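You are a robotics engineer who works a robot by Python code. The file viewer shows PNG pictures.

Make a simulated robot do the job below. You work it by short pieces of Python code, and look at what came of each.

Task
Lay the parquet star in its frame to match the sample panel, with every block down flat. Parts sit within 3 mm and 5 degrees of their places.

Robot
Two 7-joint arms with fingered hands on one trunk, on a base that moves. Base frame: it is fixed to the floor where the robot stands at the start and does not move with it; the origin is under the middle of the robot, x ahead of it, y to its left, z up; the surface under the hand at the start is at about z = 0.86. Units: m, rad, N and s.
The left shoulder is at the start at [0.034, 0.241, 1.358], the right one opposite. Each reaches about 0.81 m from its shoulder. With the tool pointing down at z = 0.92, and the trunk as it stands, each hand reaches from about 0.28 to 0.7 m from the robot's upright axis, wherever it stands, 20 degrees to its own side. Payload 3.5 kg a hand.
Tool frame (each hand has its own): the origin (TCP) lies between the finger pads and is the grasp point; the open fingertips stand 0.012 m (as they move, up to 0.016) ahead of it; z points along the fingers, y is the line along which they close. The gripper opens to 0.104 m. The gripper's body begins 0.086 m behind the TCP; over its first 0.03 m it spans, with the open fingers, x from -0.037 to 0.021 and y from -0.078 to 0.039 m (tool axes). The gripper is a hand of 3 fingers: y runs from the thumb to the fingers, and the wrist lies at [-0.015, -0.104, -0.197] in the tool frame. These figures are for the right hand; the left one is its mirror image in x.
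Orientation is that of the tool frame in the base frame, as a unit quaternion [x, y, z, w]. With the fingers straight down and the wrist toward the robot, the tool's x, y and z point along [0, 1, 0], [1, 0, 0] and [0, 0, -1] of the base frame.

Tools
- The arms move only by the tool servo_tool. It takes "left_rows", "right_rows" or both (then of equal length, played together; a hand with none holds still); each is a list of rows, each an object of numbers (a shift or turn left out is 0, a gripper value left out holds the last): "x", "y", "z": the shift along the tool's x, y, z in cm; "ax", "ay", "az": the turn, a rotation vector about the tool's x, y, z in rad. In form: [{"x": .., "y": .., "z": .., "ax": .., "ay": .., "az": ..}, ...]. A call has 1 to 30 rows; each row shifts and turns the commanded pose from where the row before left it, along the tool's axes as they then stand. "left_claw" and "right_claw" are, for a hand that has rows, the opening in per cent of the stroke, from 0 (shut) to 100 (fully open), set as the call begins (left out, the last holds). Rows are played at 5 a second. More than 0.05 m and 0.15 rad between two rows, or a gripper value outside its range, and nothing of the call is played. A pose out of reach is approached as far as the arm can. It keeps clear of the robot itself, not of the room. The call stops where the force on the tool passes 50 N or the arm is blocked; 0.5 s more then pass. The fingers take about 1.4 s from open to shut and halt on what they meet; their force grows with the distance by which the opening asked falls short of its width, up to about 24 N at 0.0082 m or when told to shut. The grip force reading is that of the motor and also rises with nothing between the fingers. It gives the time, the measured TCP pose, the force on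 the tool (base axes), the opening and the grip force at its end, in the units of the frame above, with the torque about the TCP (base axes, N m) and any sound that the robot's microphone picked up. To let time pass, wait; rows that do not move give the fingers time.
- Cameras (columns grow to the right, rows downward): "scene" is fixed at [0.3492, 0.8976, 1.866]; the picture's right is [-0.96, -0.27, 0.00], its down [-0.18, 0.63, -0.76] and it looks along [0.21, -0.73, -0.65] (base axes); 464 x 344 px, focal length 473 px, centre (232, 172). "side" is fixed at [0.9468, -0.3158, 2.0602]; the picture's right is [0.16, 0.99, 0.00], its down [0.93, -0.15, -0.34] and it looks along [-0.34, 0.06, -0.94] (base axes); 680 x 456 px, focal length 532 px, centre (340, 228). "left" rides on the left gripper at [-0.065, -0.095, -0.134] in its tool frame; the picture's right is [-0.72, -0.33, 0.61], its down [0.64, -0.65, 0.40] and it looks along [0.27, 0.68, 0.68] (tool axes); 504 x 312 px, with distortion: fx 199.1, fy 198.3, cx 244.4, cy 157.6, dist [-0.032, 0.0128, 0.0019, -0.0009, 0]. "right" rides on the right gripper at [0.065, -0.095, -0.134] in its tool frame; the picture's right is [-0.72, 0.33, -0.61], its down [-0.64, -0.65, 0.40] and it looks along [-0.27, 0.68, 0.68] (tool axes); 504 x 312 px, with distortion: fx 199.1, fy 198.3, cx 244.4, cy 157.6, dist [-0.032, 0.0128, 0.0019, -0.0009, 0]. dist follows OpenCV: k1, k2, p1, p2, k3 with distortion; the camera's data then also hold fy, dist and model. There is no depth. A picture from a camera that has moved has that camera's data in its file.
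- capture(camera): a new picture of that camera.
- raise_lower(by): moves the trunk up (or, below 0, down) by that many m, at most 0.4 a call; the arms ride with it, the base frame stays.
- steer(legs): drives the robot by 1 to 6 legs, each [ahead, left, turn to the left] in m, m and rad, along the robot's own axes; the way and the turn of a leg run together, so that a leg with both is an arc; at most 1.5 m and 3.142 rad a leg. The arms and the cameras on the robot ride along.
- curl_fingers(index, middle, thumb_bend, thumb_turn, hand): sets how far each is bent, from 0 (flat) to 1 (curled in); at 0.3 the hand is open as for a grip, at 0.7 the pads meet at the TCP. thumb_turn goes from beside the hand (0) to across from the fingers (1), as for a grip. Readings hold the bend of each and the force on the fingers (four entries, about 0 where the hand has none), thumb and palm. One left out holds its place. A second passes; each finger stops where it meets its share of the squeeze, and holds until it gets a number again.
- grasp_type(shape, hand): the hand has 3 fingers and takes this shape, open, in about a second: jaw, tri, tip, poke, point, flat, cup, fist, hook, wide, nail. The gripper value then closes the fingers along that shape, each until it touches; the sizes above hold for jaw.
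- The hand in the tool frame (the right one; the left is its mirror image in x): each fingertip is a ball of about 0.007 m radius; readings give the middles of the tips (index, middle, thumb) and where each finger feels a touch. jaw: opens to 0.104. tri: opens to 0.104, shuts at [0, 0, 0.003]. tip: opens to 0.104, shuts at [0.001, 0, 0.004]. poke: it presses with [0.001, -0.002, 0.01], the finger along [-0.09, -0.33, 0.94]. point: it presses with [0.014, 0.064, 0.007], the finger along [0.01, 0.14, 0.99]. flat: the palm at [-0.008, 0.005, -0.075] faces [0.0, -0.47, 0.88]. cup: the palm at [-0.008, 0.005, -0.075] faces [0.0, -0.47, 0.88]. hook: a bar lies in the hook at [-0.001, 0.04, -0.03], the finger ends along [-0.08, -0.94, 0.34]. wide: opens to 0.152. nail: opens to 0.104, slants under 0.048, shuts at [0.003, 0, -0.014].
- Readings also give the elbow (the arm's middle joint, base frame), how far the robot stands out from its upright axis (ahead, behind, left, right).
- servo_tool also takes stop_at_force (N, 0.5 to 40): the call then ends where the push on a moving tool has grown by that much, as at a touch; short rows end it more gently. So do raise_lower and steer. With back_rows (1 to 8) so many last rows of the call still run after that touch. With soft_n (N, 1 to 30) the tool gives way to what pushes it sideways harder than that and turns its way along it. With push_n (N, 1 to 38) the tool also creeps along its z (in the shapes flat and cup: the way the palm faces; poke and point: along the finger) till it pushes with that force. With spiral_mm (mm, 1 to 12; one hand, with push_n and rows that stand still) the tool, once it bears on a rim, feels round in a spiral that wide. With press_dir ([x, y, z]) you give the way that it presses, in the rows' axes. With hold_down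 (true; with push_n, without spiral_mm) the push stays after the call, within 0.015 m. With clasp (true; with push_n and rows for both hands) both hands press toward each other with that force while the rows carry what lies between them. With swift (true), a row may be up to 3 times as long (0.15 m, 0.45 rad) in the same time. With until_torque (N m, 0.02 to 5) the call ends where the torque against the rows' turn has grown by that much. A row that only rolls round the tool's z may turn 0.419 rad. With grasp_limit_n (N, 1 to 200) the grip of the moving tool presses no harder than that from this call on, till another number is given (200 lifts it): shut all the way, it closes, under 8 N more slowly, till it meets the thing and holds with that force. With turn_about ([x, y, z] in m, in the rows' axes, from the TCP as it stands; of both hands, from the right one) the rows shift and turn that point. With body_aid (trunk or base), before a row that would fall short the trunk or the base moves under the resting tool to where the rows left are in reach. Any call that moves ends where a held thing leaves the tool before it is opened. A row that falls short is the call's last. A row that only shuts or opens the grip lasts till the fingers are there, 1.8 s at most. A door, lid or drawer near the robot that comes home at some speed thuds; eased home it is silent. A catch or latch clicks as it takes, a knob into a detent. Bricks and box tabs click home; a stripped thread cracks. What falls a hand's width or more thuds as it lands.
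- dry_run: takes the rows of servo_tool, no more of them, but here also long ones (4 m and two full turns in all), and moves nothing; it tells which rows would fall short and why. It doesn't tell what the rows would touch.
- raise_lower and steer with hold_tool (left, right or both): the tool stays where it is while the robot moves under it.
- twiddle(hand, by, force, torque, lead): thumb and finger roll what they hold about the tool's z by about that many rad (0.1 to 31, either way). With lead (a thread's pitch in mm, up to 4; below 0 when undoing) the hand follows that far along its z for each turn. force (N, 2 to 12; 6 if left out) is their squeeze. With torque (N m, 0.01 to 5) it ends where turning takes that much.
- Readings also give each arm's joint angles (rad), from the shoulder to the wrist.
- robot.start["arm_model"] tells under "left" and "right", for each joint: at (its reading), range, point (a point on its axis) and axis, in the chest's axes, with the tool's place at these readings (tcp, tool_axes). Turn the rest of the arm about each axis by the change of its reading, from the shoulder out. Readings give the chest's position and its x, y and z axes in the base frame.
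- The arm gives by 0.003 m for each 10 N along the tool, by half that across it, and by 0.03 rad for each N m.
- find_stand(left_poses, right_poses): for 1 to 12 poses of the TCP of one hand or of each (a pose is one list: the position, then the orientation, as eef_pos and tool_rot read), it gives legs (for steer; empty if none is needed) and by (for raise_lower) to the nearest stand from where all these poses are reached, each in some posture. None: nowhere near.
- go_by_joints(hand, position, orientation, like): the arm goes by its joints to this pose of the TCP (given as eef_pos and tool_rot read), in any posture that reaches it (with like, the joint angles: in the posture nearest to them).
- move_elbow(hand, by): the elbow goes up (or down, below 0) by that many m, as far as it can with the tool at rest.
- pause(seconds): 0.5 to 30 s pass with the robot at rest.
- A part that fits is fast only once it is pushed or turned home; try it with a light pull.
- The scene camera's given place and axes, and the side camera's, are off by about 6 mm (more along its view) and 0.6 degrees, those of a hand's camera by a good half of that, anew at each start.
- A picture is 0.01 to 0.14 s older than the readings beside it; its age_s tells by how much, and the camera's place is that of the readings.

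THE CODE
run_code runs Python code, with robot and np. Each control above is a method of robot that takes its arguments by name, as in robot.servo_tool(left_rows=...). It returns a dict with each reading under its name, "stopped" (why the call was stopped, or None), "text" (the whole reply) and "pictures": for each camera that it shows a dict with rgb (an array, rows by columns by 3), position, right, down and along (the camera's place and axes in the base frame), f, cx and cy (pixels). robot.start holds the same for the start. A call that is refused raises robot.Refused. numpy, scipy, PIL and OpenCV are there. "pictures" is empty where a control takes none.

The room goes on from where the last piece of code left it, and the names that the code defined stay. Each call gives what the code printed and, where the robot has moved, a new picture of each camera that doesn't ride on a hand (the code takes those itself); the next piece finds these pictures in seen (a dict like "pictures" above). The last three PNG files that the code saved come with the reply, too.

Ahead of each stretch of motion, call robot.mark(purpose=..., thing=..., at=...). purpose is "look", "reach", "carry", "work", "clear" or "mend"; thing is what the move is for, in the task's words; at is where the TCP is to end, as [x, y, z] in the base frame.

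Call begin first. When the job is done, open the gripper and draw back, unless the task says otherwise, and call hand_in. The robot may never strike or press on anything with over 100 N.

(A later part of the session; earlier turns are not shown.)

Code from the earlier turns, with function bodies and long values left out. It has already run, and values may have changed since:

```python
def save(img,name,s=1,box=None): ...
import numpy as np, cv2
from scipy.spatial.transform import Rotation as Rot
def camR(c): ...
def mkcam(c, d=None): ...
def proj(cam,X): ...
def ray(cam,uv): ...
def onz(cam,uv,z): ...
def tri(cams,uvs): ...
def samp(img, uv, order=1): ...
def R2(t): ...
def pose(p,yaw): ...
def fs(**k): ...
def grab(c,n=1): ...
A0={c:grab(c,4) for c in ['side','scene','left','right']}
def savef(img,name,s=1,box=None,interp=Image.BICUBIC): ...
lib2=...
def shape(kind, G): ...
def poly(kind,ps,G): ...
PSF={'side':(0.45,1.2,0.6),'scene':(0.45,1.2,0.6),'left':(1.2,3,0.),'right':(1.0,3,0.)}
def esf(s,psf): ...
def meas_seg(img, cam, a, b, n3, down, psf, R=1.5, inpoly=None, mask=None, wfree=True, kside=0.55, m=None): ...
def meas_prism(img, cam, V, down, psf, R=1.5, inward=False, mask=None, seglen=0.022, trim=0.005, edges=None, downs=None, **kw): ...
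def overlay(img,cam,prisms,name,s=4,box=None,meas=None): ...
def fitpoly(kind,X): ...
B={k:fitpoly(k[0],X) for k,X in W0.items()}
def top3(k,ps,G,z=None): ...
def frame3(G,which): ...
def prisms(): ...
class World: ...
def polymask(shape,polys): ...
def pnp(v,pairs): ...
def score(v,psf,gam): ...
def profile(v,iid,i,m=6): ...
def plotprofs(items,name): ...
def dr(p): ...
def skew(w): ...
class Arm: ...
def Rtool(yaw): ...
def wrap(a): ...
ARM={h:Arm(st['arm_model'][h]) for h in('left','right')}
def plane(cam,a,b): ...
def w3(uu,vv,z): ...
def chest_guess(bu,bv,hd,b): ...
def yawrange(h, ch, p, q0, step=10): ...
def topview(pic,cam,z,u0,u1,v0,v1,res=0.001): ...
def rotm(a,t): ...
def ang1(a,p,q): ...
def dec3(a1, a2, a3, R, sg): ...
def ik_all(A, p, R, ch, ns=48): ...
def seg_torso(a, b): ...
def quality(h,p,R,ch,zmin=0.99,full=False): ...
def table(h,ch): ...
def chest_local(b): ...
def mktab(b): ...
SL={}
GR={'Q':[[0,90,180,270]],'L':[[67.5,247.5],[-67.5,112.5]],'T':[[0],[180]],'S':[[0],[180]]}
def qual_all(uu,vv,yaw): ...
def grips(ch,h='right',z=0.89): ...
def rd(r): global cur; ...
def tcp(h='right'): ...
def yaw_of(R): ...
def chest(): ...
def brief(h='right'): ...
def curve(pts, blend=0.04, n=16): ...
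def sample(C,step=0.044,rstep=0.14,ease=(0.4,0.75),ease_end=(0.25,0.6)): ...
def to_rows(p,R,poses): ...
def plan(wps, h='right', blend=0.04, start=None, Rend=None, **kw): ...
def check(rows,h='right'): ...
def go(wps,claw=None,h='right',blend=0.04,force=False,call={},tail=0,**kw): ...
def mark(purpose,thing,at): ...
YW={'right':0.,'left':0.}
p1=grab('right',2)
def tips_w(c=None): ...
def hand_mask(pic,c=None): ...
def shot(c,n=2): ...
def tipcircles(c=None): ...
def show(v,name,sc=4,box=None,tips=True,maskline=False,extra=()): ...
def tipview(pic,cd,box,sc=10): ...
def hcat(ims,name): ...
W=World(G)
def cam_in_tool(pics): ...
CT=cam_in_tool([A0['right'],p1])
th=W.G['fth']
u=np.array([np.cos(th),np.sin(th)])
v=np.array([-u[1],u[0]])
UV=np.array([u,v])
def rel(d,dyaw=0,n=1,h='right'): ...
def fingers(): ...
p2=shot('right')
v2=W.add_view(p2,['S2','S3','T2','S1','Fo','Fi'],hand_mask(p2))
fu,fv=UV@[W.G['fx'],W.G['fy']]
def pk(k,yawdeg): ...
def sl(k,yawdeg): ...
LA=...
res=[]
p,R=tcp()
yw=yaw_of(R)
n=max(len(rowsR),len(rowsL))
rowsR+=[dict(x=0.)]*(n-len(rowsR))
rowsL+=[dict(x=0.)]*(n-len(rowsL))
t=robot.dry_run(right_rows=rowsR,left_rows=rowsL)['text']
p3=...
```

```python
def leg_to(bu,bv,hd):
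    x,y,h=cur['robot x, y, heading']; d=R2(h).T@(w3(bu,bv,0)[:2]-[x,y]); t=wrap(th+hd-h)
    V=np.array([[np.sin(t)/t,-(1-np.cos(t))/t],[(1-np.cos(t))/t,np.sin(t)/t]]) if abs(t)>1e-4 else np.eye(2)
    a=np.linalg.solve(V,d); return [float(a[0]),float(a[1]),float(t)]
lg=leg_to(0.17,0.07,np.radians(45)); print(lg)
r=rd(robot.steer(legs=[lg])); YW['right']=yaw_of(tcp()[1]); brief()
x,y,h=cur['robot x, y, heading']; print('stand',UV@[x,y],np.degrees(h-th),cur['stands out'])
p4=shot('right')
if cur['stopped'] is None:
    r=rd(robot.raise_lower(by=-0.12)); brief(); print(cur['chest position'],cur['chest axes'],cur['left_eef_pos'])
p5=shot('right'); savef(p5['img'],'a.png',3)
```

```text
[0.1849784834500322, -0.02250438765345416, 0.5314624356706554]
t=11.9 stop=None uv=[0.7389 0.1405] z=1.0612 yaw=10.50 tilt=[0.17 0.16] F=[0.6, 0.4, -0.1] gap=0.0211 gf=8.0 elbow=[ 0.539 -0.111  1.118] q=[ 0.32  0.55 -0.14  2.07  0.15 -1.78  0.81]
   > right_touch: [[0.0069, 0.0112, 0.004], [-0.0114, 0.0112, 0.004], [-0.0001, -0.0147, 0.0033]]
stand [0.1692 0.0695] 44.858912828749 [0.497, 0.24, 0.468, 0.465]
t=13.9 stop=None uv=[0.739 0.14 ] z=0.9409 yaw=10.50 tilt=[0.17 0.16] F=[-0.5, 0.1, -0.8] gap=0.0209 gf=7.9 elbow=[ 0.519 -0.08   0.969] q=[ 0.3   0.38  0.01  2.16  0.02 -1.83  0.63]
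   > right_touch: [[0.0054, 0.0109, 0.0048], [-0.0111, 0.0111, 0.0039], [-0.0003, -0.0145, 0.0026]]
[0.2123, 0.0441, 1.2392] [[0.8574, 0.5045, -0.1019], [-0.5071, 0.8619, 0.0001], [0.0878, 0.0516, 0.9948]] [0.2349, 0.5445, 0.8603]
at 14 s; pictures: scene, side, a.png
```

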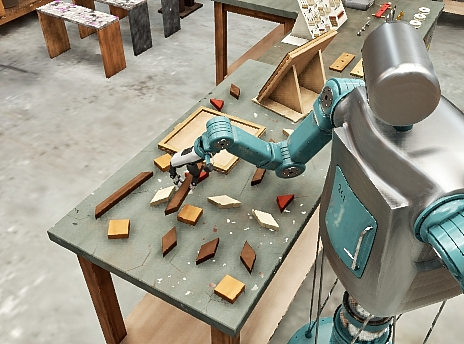

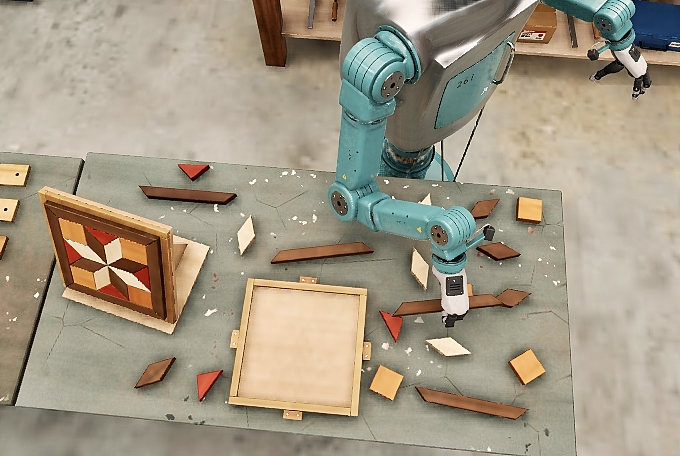

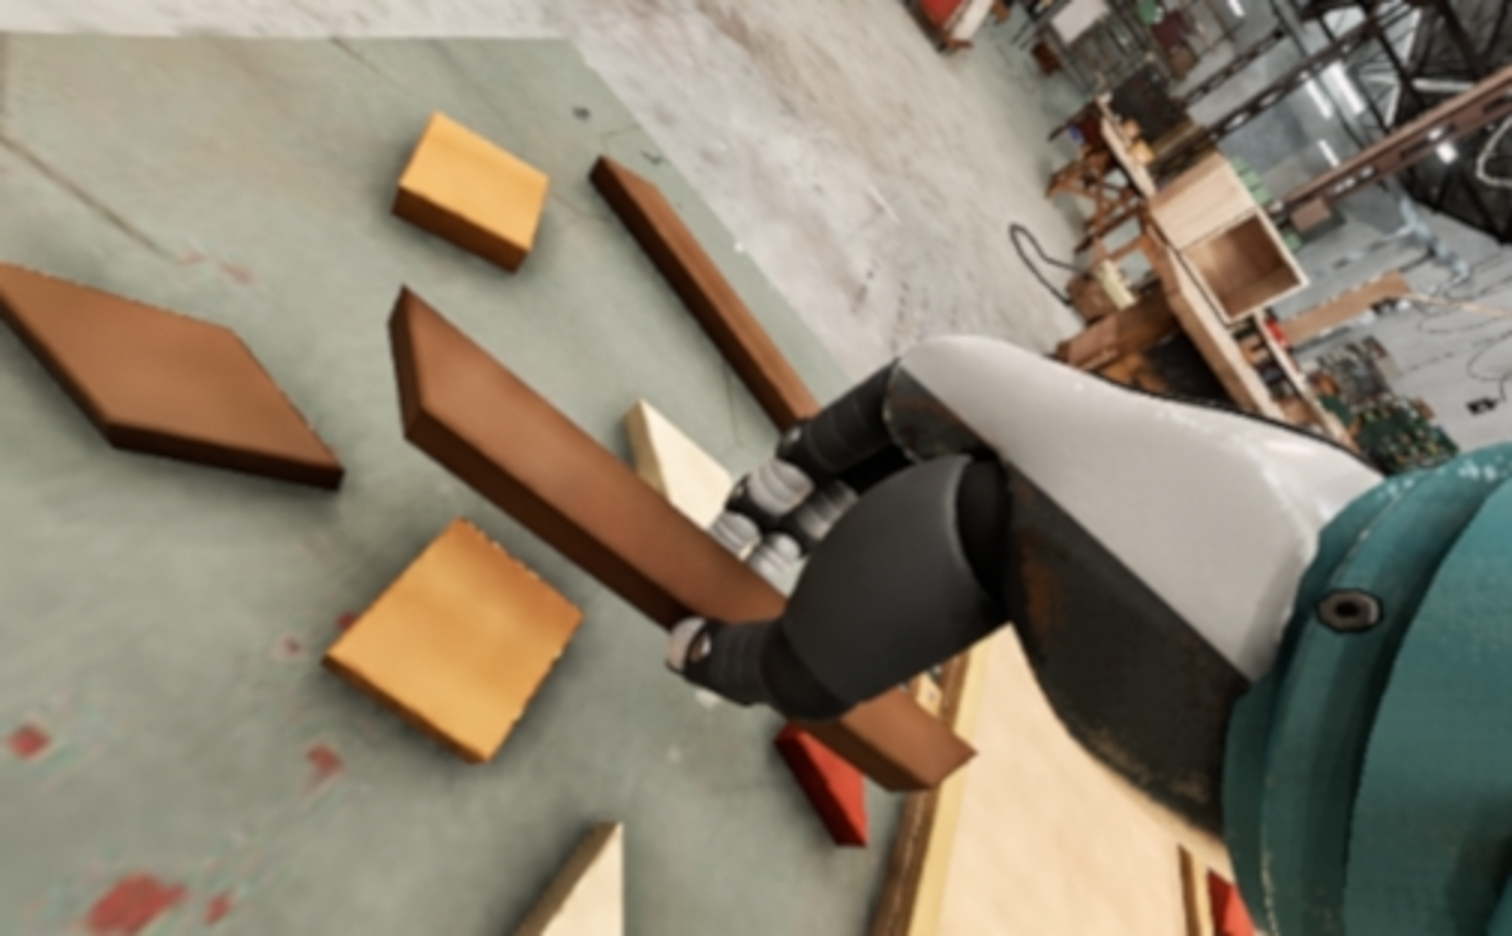

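```python
lib8 = r'''
def held_verts(kind,T):
    S=shape(kind,W.G); V=np.c_[S,np.zeros(len(S))]@T[1].T+T[0]; return V,-T[1][:,2]*W.G['h']
def sil_mask(cam,V,dn,shape_,dil=3):
    X=np.vstack([V,V+dn]); X=np.vstack([X]+[X+(np.roll(X,1,0)-X)*f for f in(0.25,0.5,0.75)]); Y=(X-cam['p'])@cam['R'].T
    ok=(Y[:,2]>0.02)&((Y[:,0]**2+Y[:,1]**2)<4*Y[:,2]**2); m=np.zeros(shape_[:2],np.uint8)
    if ok.sum()<3: return m>0
    hull=cv2.convexHull(((proj(cam,X[ok])-0.5)*8).astype(np.int32)); cv2.fillConvexPoly(m,hull,1,8,3)
    if dil: m=cv2.dilate(m,cv2.getStructuringElement(cv2.MORPH_ELLIPSE,(2*dil+1,2*dil+1)))
    return m>0
def fit_held(kind,T0,obs,Rs=(3.5,2,1.2,1.0),ps=(0.004,0.004,0.002,0.08,0.08,0.1),verbose=True):
    # obs: list of (img,cam,psfname,mask); T: (top-face reference point, rotation) in the base frame
    x=np.zeros(6); mk=lambda x:(T0[0]+x[:3],Rot.from_rotvec(x[3:]).as_matrix()@T0[1]); ps=np.array(ps)
    for R in Rs:
        V,dn=held_verts(kind,mk(x))
        MM=[meas_prism(img,cam,V,dn,PSF[nm],R if nm=='right' else min(R,1.5),mask=mask,seglen=0.011 if nm=='right' else 0.024,trim=0.004) for img,cam,nm,mask in obs]
        AR=[[np.array([q[k] for q in M]) for k in('i','f','lev','pt','n','sd')] if M else None for M in MM]
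        def res(x):
            V,dn=held_verts(kind,mk(x)); out=[]
            for (img,cam,nm,mask),a in zip(obs,AR):
                if a is None: continue
                i,f,l,pt,N,sd=a; X=V[i]*(1-f)[:,None]+V[(i+1)%len(V)]*f[:,None]+l[:,None]*dn
                out.append(((proj(cam,X)-pt)*N).sum(1)/np.hypot(sd,0.12))
            return np.concatenate(out) if out else np.zeros(0)
        for it in range(6):
            r=res(x); J=np.array([(res(x+1e-5*e)-r)/1e-5 for e in np.eye(6)]).T; w=1/(1+(r/(2.0 if R<2.5 else 5))**2)
            H=J.T@(J*w[:,None])+np.diag(1/ps**2); x=x-np.linalg.solve(H,J.T@(w*r)+x/ps**2)
    r=res(x); k=0
    for M in MM:
        for q in M: q['bad']=abs(r[k])>3.5; k+=1
    sd=np.sqrt(np.diag(np.linalg.inv(H))); T=mk(x)
    if verbose: print('   held n',[len(M) for M in MM],'mad %.2f'%np.median(abs(r)),'sd',(sd[:3]*1000).round(2),np.degrees(sd[3:]).round(2))
    return T,MM
def Tinv(T): return (-T[1].T@T[0],T[1].T)
def Tmul(A,B): return (A[0]+A[1]@B[0],A[1]@B[1])
def tool_from_cam(cam):
    c=mkcam(CT,W.CD['right']); return Tmul((cam['p'],cam['R'].T),Tinv((c['p'],c['R'].T)))
def Tblock(ps,z): return (np.r_[ps[:2],z],Rot.from_euler('z',ps[2]).as_matrix())
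def inhand_str(Th):
    up=Th[1][:,2]; return 'in hand mm %s tilt(x,y) %s ang %.2f'%((Th[0]*1000).round(2),np.degrees(up[:2]).round(2),np.degrees(np.arctan2(Th[1][0,0],Th[1][1,0])))
def prism_lines(V,dn,col=(0,255,0)): return [(V,col),(V+dn,(255,128,0))]
'''
open('lib8.py','w').write(lib8); exec(lib8)
v2['ids']=['S3','T2','S1','Fo','Fi']
loose=[k for k in B if k!='S2']
Th=Tmul(Tinv(tool_from_cam(W.cam(v2))),Tblock(W.I['S2']['ps'],W.G['zt']+W.G['h']))
ims=[]
for pic in (p2,p3,p4,p5):
    cam=mkcam(pic,W.CD['right']); Tt=tool_from_cam(cam); hm=hand_mask(pic)
    T,MM=fit_held('S',Tmul(Tt,Th),[(pic['img'],cam,'right',hm)]); Th=Tmul(Tinv(Tt),T); print(inhand_str(Th))
    V,dn=held_verts('S',T); m=hm|sil_mask(cam,V,dn,hm.shape)
    vv=v2 if pic is p2 else W.add_view(pic,loose+['Fo','Fi'])
    vv['mask']=m; vv['held']=(V,dn,MM[0])
def remeasure(views,Rs=(3,1.5,1.2),**kw):
    for R in Rs:
        for vv in views:
            W.measure(vv,R)
            if 'Fi' in vv['M']: vv['M']['Fi']=[q for q in vv['M']['Fi'] if q['w']>0]
        W.solve(iters=3,verbose=R==Rs[-1],**kw)
remeasure(W.V[-4:])
for vv in W.V: print(vv['name'],(vv['d']*1000).round(1))
show(W.V[-1],'a.png',4,(0,0,360,312),extra=prism_lines(*W.V[-1]['held'][:2]))
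show(W.V[-3],'b.png',4,(0,0,360,312),extra=prism_lines(*W.V[-3]['held'][:2]))
```

```text
held n [43] mad 0.35 sd [0.15 0.13 0.2 ] [0.15 0.19 0.1 ]
in hand mm [-1.83 -1.73 -3.4 ] tilt(x,y) [-0.27  0.59] ang -179.48
   held n [43] mad 0.54 sd [0.19 0.11 0.21] [0.17 0.19 0.11]
in hand mm [-1.74 -0.63 -3.21] tilt(x,y) [0.13 2.34] ang 179.80
   held n [41] mad 0.37 sd [0.14 0.19 0.21] [0.17 0.22 0.11]
in hand mm [-1.74 -0.49 -3.43] tilt(x,y) [0.06 2.09] ang 179.92
   held n [41] mad 0.40 sd [0.12 0.15 0.18] [0.13 0.19 0.1 ]
in hand mm [-2.07 -0.63 -3.2 ] tilt(x,y) [0.06 2.08] ang -179.22
aq=55.56(0.07) ad=56.11(0.08) at=54.52(0.14) Ls=242.23(0.33) ws=25.61(0.05) h=17.43(0.05) zt=861.20(0.49) fx=774.37(0.62) fy=-374.86(0.52) fth=-253.68(0.84) Fo=275.27(0.24) Fi=243.39(0.25) zr=881.08(0.50) zf=874.52(0.53)
side [ 2.6 -3.2 -4.7 -3.5 -2.2 -2.3] [1.  1.2 1.  0.9 0.7 0.7]
scene [ 3.  -2.1  8.2  0.4 -0.5  2.1] [1.  0.7 1.3 0.4 0.7 0.6]
left [-1.3  0.5 -1.8  1.6 -0.5 -0.8] [0.7 0.6 0.7 1.5 1.6 1.5]
right [-2.9 -1.8 -3.5 -0.4  3.5  3.7] [0.3 0.3 0.7 0.7 0.7 0.8]
[('side', 245, 0.1), ('scene', 254, 0.09), ('right', 133, 0.17), ('left', 136, 0.2), ('right', 79, 0.11), ('right', 62, 0.13), ('right', 97, 0.11), ('right', 62, 0.14), ('right', 56, 0.09)]
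side [ 0. -0. -0. -0. -0. -0.]
scene [ 0. -0.  0.  0. -0.  0.]
right [-0.1 -0.1 -0.8  0.1 -2.1 -1.3]
left [-0.   0.  -0.   0.2 -0.1 -0.1]
right [-0.3 -0.1  0.8  1.3  1.3  1.3]
right [-0.3 -0.2  0.5  1.2  0.9 -0.3]
right [ 0.   0.1  0.1 -1.3  0.4 -0.7]
right [ 0.2  0.8 -1.  -0.9 -0.7 -0.3]
right [ 0.4 -0.7  0.4  0.2  0.8  1.8]
at 14 s; pictures: a.png, b.png
```

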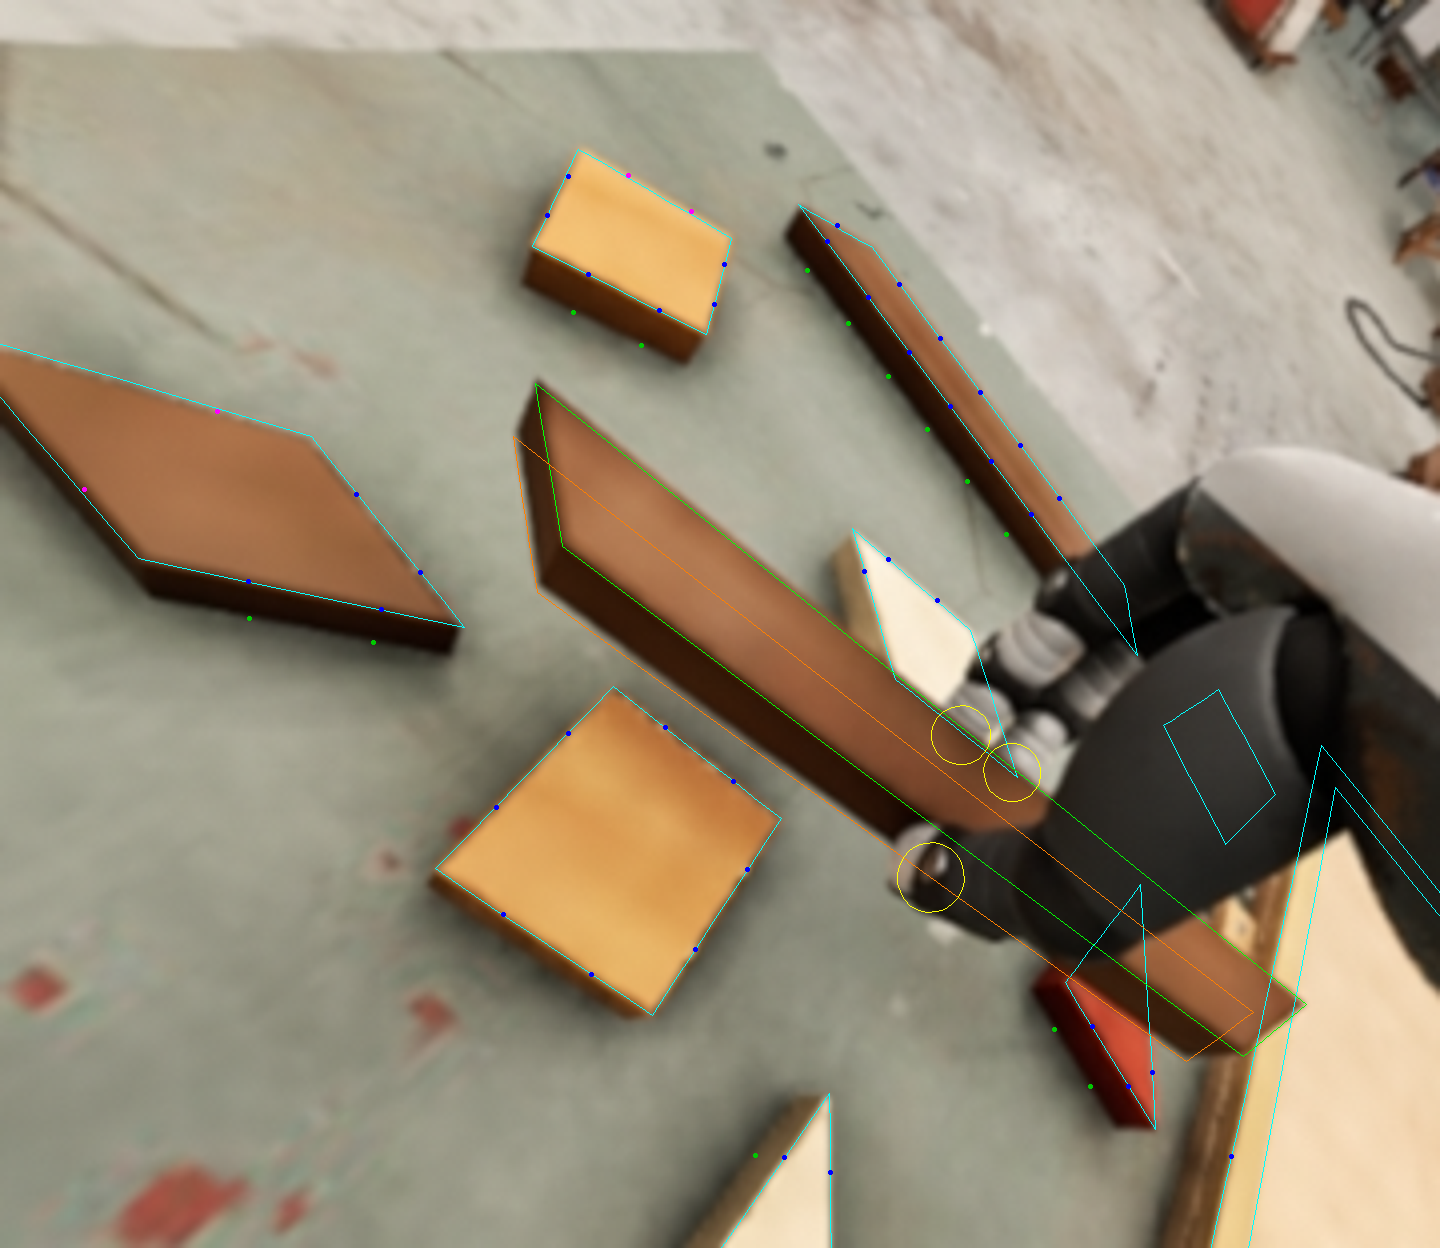

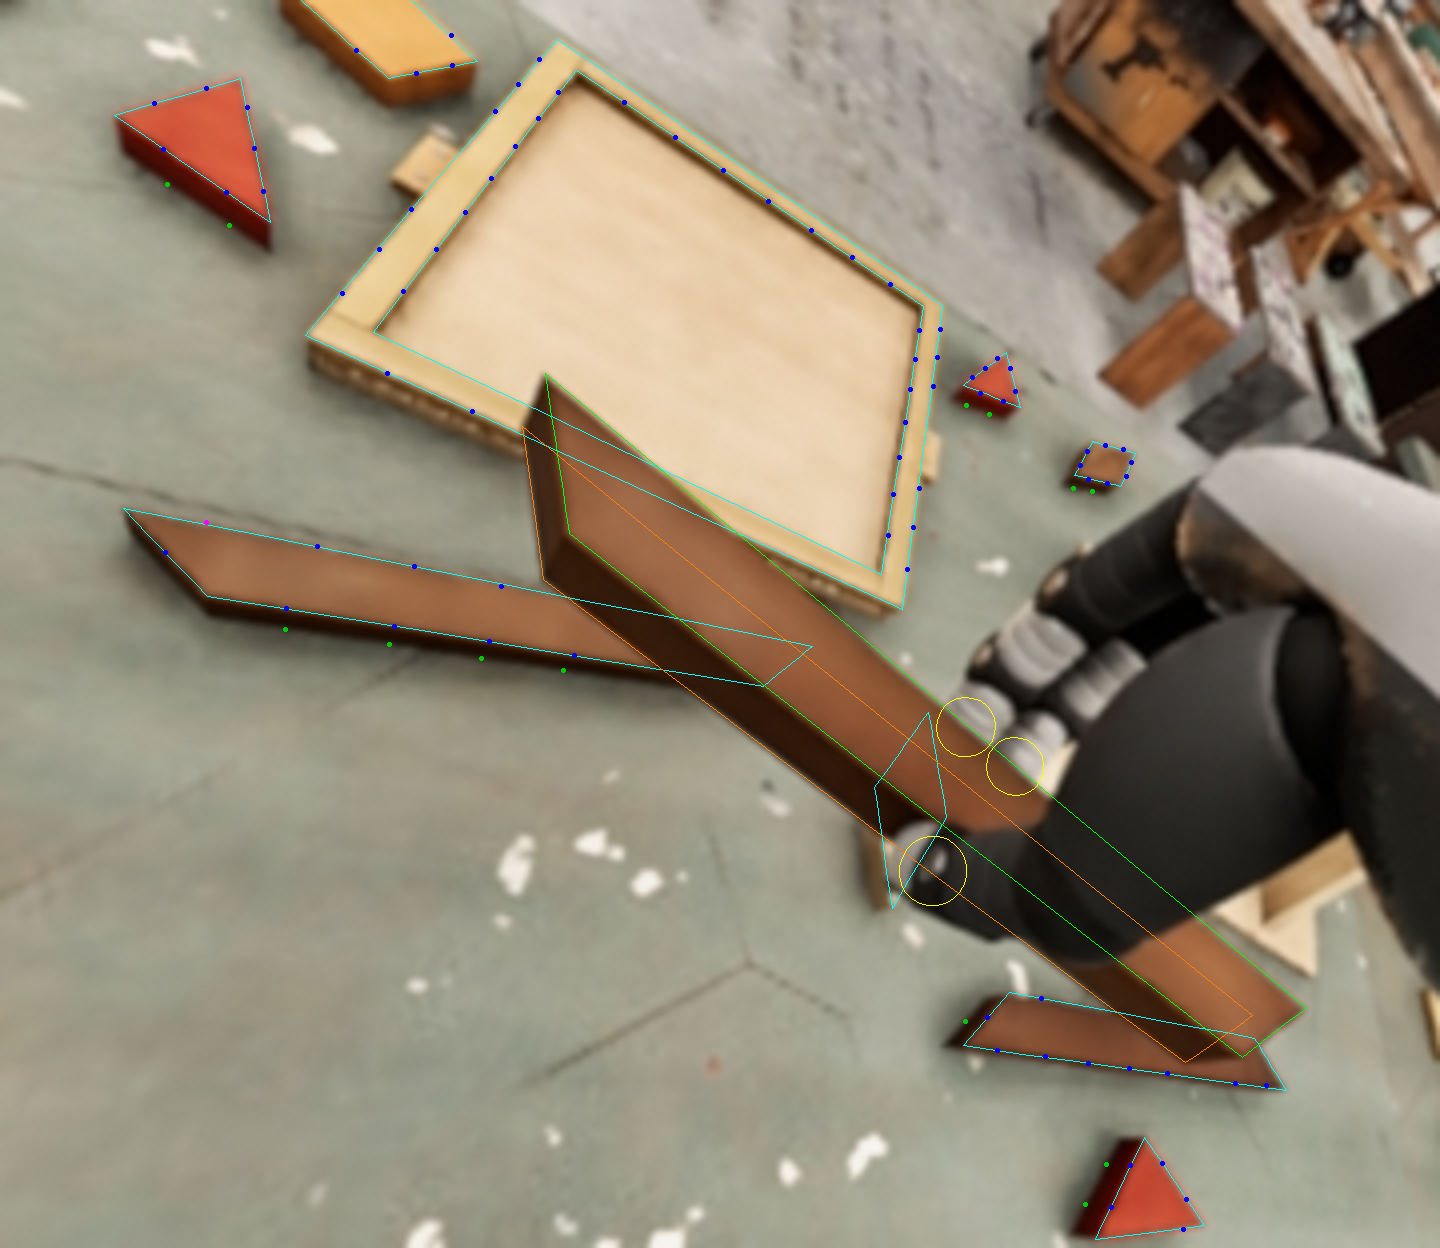

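```python
for vv in W.V:
    if vv['name'] in('right','left'): vv['vs']=np.array([5.5e-4]*3+[1.8e-3]*3)
CT=cam_in_tool([A0['right'],p1,p2,p3,p4,p5]); W.tipobs=[(CT,)+t[1:] for t in W.tipobs]
W.solve(iters=3,verbose=True)
def upd():
    global th,u,v,UV,fu,fv
    th=W.G['fth']; u=np.array([np.cos(th),np.sin(th)]); v=np.array([-u[1],u[0]]); UV=np.array([u,v]); fu,fv=UV@[W.G['fx'],W.G['fy']]
upd()
def fps(du,dv,ang): return np.r_[w3(fu+du,fv+dv,0)[:2],th+ang]
def tool_for(ps,ztop,Th,yaw_hint):
    # level tool pose (x,y,z,yaw) that puts the held block at ps
    ang=np.arctan2(Th[1][0,0],Th[1][1,0]); yw=yaw_hint+wrap(ps[2]-ang-yaw_hint); p=np.r_[ps[:2],ztop]-Rtool(yw)@Th[0]
    return np.r_[p,yw]
G_=W.G; ask=np.radians(8)
psS=fps(-G_['ws']/2*np.sin(ask),-G_['Fi']/2+G_['ws']/2+0.022,np.pi/2+ask)
hov=tool_for(psS,G_['zr']+G_['h']+0.012,Th,th-np.pi/2); print(hov,np.degrees(hov[3]-th))
mark('carry','border strip',np.r_[hov[:2],0.889])
r=go([np.r_[hov[:2]+0.02*v,0.945,hov[3]+0.06],hov],blend=0.05); fingers()
p6=shot('right'); s6=shot('side'); c6=shot('scene')
savef(p6['img'],'a.png',3)
```

```text
aq=55.64(0.08) ad=56.15(0.10) at=54.58(0.15) Ls=242.47(0.39) ws=25.64(0.06) h=17.44(0.06) zt=861.29(0.53) fx=774.47(0.72) fy=-376.56(0.64) fth=-254.11(1.12) Fo=275.59(0.33) Fi=243.69(0.32) zr=881.19(0.53) zf=874.66(0.55)
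side [ 0.6 -3.4 -6.3 -3.7 -1.7 -1.9] [1.1 1.3 1.4 0.9 0.8 1. ]
scene [ 3.2 -2.9  7.4  0.4 -0.4  2.5] [1.4 0.7 1.7 0.4 0.9 0.7]
left [-0.8 -0.  -2.4  2.  -0.2 -0.6] [0.9 0.8 0.9 1.8 1.8 1.8]
right [-1.9 -1.1 -3.4 -0.4  4.2  4.1] [0.4 0.4 0.8 0.9 0.9 1. ]
[('side', 245, 0.1), ('scene', 254, 0.09), ('right', 133, 0.16), ('left', 136, 0.2), ('right', 79, 0.1), ('right', 62, 0.11), ('right', 97, 0.11), ('right', 62, 0.11), ('right', 56, 0.08)]
[ 0.7528 -0.4612  0.9074 -1.6988] -82.77677114742764
t=17.1 stop=None uv=[ 0.8444 -0.2575] z=0.9076 yaw=-82.78 tilt=[-0.11  0.01] F=[0.8, 0.0, -0.8] gap=0.0199 gf=8.0 elbow=[ 0.553 -0.145  1.005] q=[ 0.28  0.59  0.79  1.48 -0.38 -1.86  1.18]
   > right_touch: [[0.0058, 0.0106, 0.004], [-0.0109, 0.0105, 0.0025], [0.0005, -0.0145, 0.003]]
   rows 14 miss mm [-0.23 -0.27  0.17] yaw deg -0.0
    ['right_bend: [0.64, 0.64, 0.61, 1.0]', 'right_finger forces: [4.6, 2.3, 0.0, 0.0, 6.9, 0.0]', 'right_fingertips: [[0.0051, 0.0149, 0.0041], [-0.0102, 0.0157, 0.0028], [0.0013, -0.0202, 0.0029]]', 'right_touch: [[0.0058, 0.0106, 0.004], [-0.0109, 0.0105, 0.0025], [0.0005, -0.0145, 0.003]]']
at 17 s; pictures: scene, side, a.png
```

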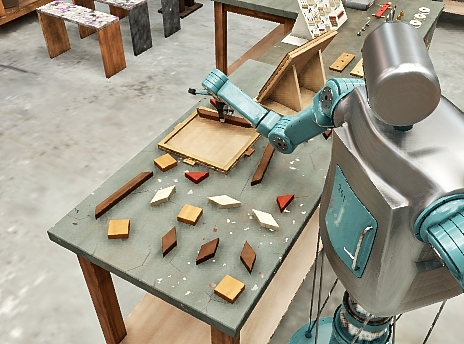

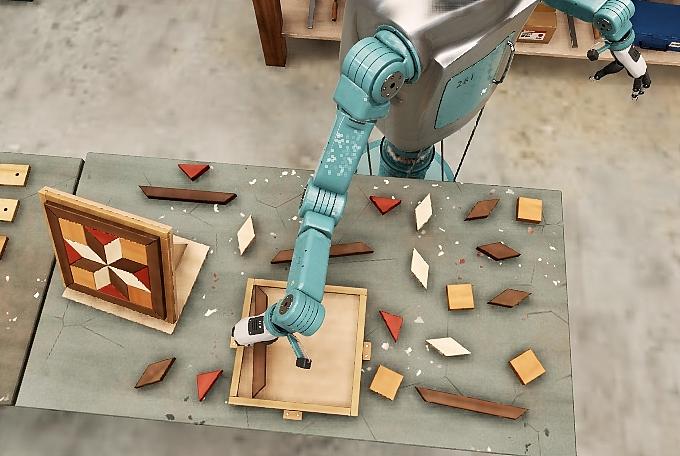

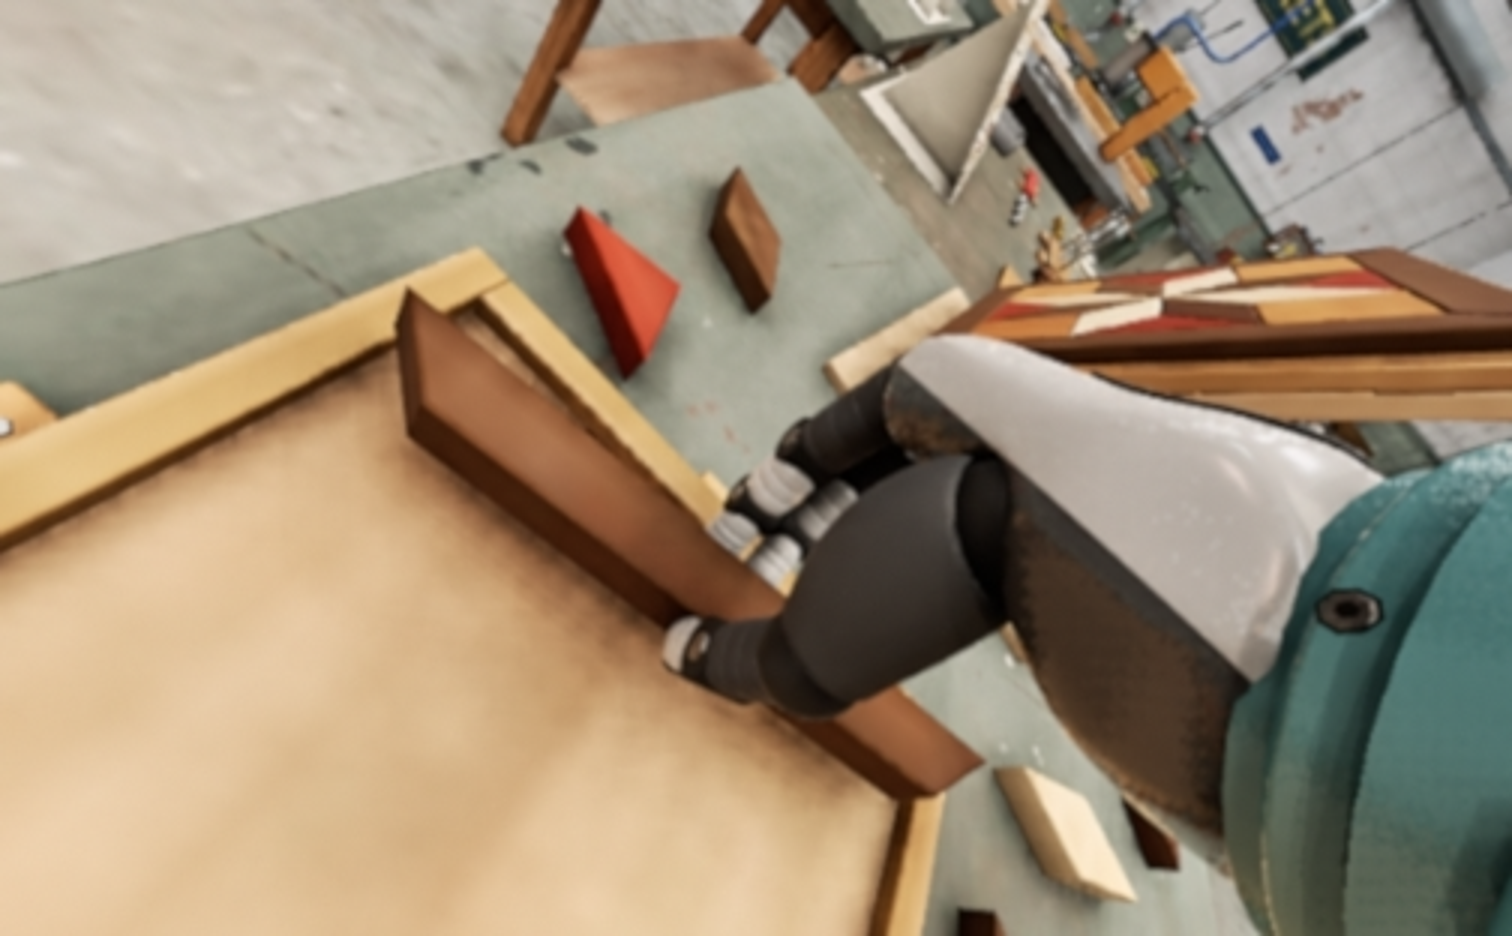

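```python
lib9 = r'''
def arm_caps(c):
    U,_,V=np.linalg.svd(np.array(c['chest axes']).T); ch=(np.array(c['chest position']),U@V)
    _,_,P,_=ARM['right'].fk(np.array(c['right_joint angles'])); P=P@ch[1].T+ch[0]
    p=np.array(c['right_eef_pos']); R=Rot.from_quat(c['right_tool_rot']).as_matrix(); t=lambda *a:p+R@np.array(a); T=tips_w(c); ft=np.array(c['right_fingertips'])
    caps=[(P[1],P[3],0.062),(P[3],P[4],0.055),(P[4],P[5],0.048),(P[5],P[6],0.052),(P[6],t(-0.012,-0.04,-0.118),0.04),(t(-0.012,-0.04,-0.118),t(-0.005,0.005,-0.078),0.032),
          (t(0.02,-0.09,-0.15),t(0.065,-0.095,-0.134),0.012),(t(0.065,-0.105,-0.145),t(0.065,-0.095,-0.134),0.022),(t(0,-0.04,-0.08),t(0,ft[2,1]-0.006,-0.03),0.02),(t(0,ft[2,1]-0.006,-0.03),T[2],0.012)]
    for k in(0,1):
        kn=t(ft[k,0],0.035+ft[k,1]*0.5,-0.035); caps+=[(t(ft[k,0],0.02,-0.07),kn,0.012),(kn,T[k],0.011)]
    caps+=[(ch[0]+ch[1]@[0,0,0.25],ch[0]+ch[1]@[0,0,-0.35],0.2)]
    return caps
def arm_mask(pic,c=None):
    c=c or pic['cur']; cam=mkcam(pic,W.CD[pic['name']]); m=np.zeros(pic['img'].shape[:2],np.uint8)
    for a,b,r in arm_caps(c):
        for f in np.linspace(0,1,int(np.linalg.norm(b-a)/r*3)+2):
            x=a+(b-a)*f; d=(x-cam['p'])@cam['R'][2]; q=proj(cam,x); cv2.circle(m,(int(q[0]),int(q[1])),int(r*cam['f']/d*1.05+1.5),1,-1)
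    return m>0
def rel_frame(X): 
    X=np.asarray(X); return (X[...,:2]@UV.T-[fu,fv])*1000
'''
open('lib9.py','w').write(lib9); exec(lib9)
cam=mkcam(p6,W.CD['right']); hm=hand_mask(p6); T,MM=fit_held('S',Tmul(tool_from_cam(cam),Th),[(p6['img'],cam,'right',hm)]); Th=Tmul(Tinv(tool_from_cam(cam)),T); print(inhand_str(Th))
V,dn=held_verts('S',T); v6=W.add_view(p6,['T4','D4','L2','Fo','Fi'],hm|sil_mask(cam,V,dn,hm.shape))
remeasure([v6]); upd(); print(v6['d']*1000)
cam=W.cam(v6); T,MM=fit_held('S',Tmul(tool_from_cam(cam),Th),[(p6['img'],cam,'right',hm)],Rs=(1.5,1)); V,dn=held_verts('S',T); print(rel_frame(V),V[:,2], 'half',W.G['Fi']*500)
show(v6,'a.png',4,(0,40,400,312),extra=prism_lines(V,dn))
ms=arm_mask(s6); cs_=mkcam(s6,W.CD['side'])
T2,MM2=fit_held('S',T,[(p6['img'],cam,'right',hm),(s6['img'],cs_,'side',ms)],Rs=(1.5,1)); V2,_=held_verts('S',T2); print(rel_frame(V2),V2[:,2])
print([np.round(q['n']@(proj(cs_,V[q['i']]*(1-q['f'])+V[(q['i']+1)%4]*q['f']+q['lev']*dn)-q['pt']),2) for q in MM2[1]],[q['i'] for q in MM2[1]])
vt=dict(pic=s6,name='side',ids=['Fo','Fi'],mask=ms,d=np.zeros(6),M={0:MM2[1]}); show(vt,'b.png',7,(215,250,385,425),maskline=True,extra=prism_lines(V,dn))
```

```text
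held n [38] mad 0.65 sd [0.19 0.22 0.32] [0.25 0.24 0.16]
in hand mm [-2.46 -1.17 -3.37] tilt(x,y) [0.84 1.66] ang 179.57
aq=55.64(0.07) ad=56.12(0.09) at=54.57(0.14) Ls=242.54(0.36) ws=25.65(0.06) h=17.45(0.05) zt=861.59(0.44) fx=773.66(0.35) fy=-376.49(0.41) fth=-254.46(1.03) Fo=275.56(0.28) Fi=243.71(0.28) zr=881.39(0.44) zf=874.92(0.47)
side [ 0.8 -3.5 -6.4 -3.1 -1.9 -1.3] [1.  1.1 1.3 0.9 0.8 0.9]
scene [ 2.6 -3.2  6.9  0.3  0.5  2.8] [1.4 0.7 1.7 0.4 0.8 0.7]
left [-1.   0.4 -3.   2.2 -0.1 -0.1] [0.9 0.7 0.9 1.8 1.8 1.8]
right [-1.9 -1.  -4.3 -1.   3.9  4.2] [0.3 0.3 0.5 0.9 0.8 0.9]
[('side', 245, 0.1), ('scene', 254, 0.09), ('right', 133, 0.16), ('left', 136, 0.2), ('right', 79, 0.1), ('right', 62, 0.13), ('right', 97, 0.1), ('right', 62, 0.11), ('right', 56, 0.08), ('right', 35, 0.16)]
[ 0.0073 -0.006  -0.2371 -0.779  -1.1491 -1.4848]
   held n [38] mad 0.63 sd [0.19 0.22 0.32] [0.25 0.24 0.16]
[[  90.5596  -60.4543]
 [ -99.194   -84.1491]
 [-121.4768 -112.7684]
 [ 119.1755  -82.7178]] [0.9109 0.9134 0.913  0.9098] half 121.85389290155148
   held n [37, 11] mad 0.69 sd [0.17 0.12 0.19] [0.24 0.15 0.1 ]
[[  92.0972  -63.1506]
 [ -97.8842  -83.6294]
 [-120.6616 -111.8598]
 [ 120.2796  -85.8879]] [0.9063 0.9141 0.9141 0.9041]
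[np.float64(1.13), np.float64(1.09), np.float64(1.04), np.float64(0.57), np.float64(1.01), np.float64(-0.32), np.float64(-0.98), np.float64(-0.87), np.float64(-0.9), np.float64(-1.34), np.float64(-0.24)] [0, 0, 0, 1, 2, 2, 2, 2, 2, 2, 3]
at 17 s; pictures: a.png, b.png
```

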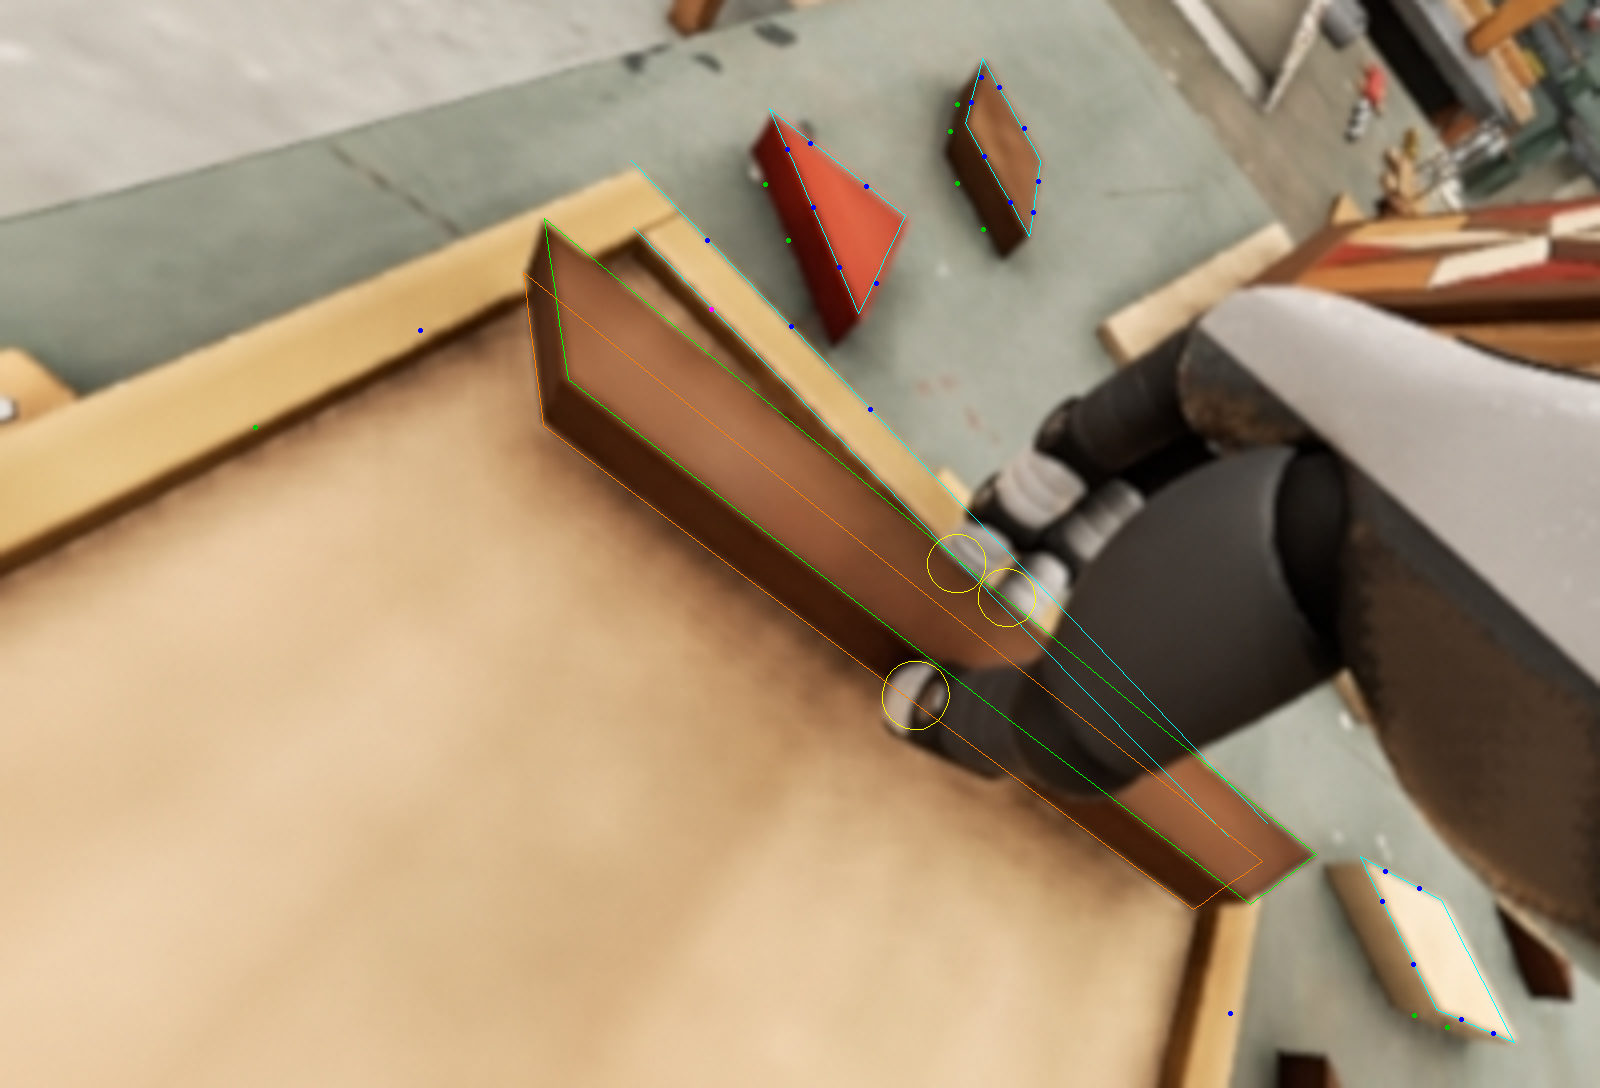

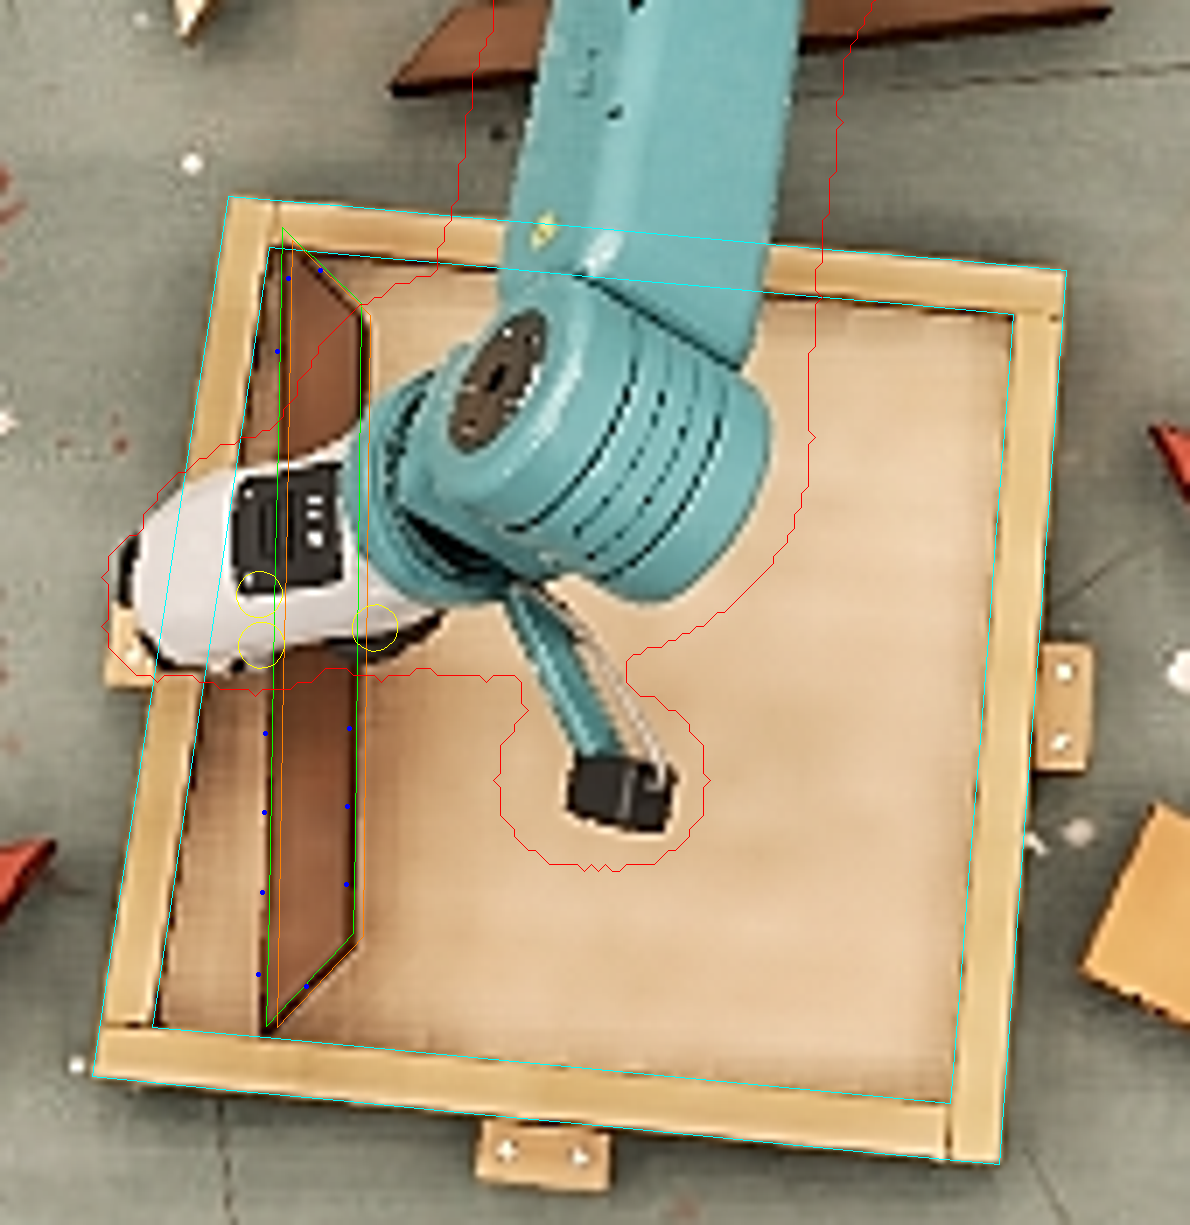

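```python
lib2=lib2.replace("""X=V[i]+np.linspace(0,1,8)[:,None]*(V[(i+1)%len(V)]-V[i]); Y=(X-cam['p'])@cam['R'].T
            if np.any(Y[:,2]<0.02) or np.any((Y[:,0]**2+Y[:,1]**2)/Y[:,2]**2>3): continue
""","""X=V[i]+np.linspace(0,1,24)[:,None]*(V[(i+1)%len(V)]-V[i]); Y=(X-cam['p'])@cam['R'].T
            X=X[(Y[:,2]>0.02)&((Y[:,0]**2+Y[:,1]**2)<3*Y[:,2]**2)]
            if len(X)<2: continue
""")
open('lib2.py','w').write(lib2); _psf=dict(PSF); exec(lib2); PSF.update(_psf)
remeasure([v6],Rs=(7,4,2,1.2)); upd(); print(v6['d']*1000)
show(v6,'a.png',4,(0,40,400,312))
plotprofs([(v6,'Fi',0),(v6,'Fo',0),(v6,'Fi',3),(v6,'T4',1),(v6,'T4',0),(v6,'T4',2),(W.V[-2],'Q2',0),(W.V[-2],'Q2',1),(W.V[-2],'Q2',2)],'b.png')
```

```text
aq=55.57(0.07) ad=56.04(0.09) at=54.56(0.14) Ls=242.15(0.35) ws=25.60(0.05) h=17.43(0.05) zt=862.19(0.43) fx=772.65(0.34) fy=-375.39(0.39) fth=-254.85(1.02) Fo=275.20(0.28) Fi=243.35(0.26) zr=882.08(0.43) zf=875.48(0.47)
side [ 1.2 -4.9 -4.9 -3.5 -1.4 -1.2] [1.  1.1 1.2 0.9 0.8 0.9]
scene [ 3.4 -2.8  7.7  0.4  0.3  3. ] [1.3 0.7 1.6 0.4 0.8 0.7]
left [-1.5  0.9 -3.   2.3  0.1 -0.2] [0.9 0.7 0.9 1.8 1.8 1.8]
right [-2.4 -1.2 -5.1 -1.1  4.3  5.1] [0.3 0.3 0.5 0.9 0.8 0.9]
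[('side', 245, 0.09), ('scene', 254, 0.08), ('right', 133, 0.17), ('left', 136, 0.21), ('right', 79, 0.1), ('right', 62, 0.11), ('right', 97, 0.11), ('right', 62, 0.12), ('right', 56, 0.08), ('right', 42, 0.15)]
[-0.1575 -0.1542 -0.0988 -0.8216 -1.3936  1.7979]
at 17 s; pictures: a.png, b.png
```

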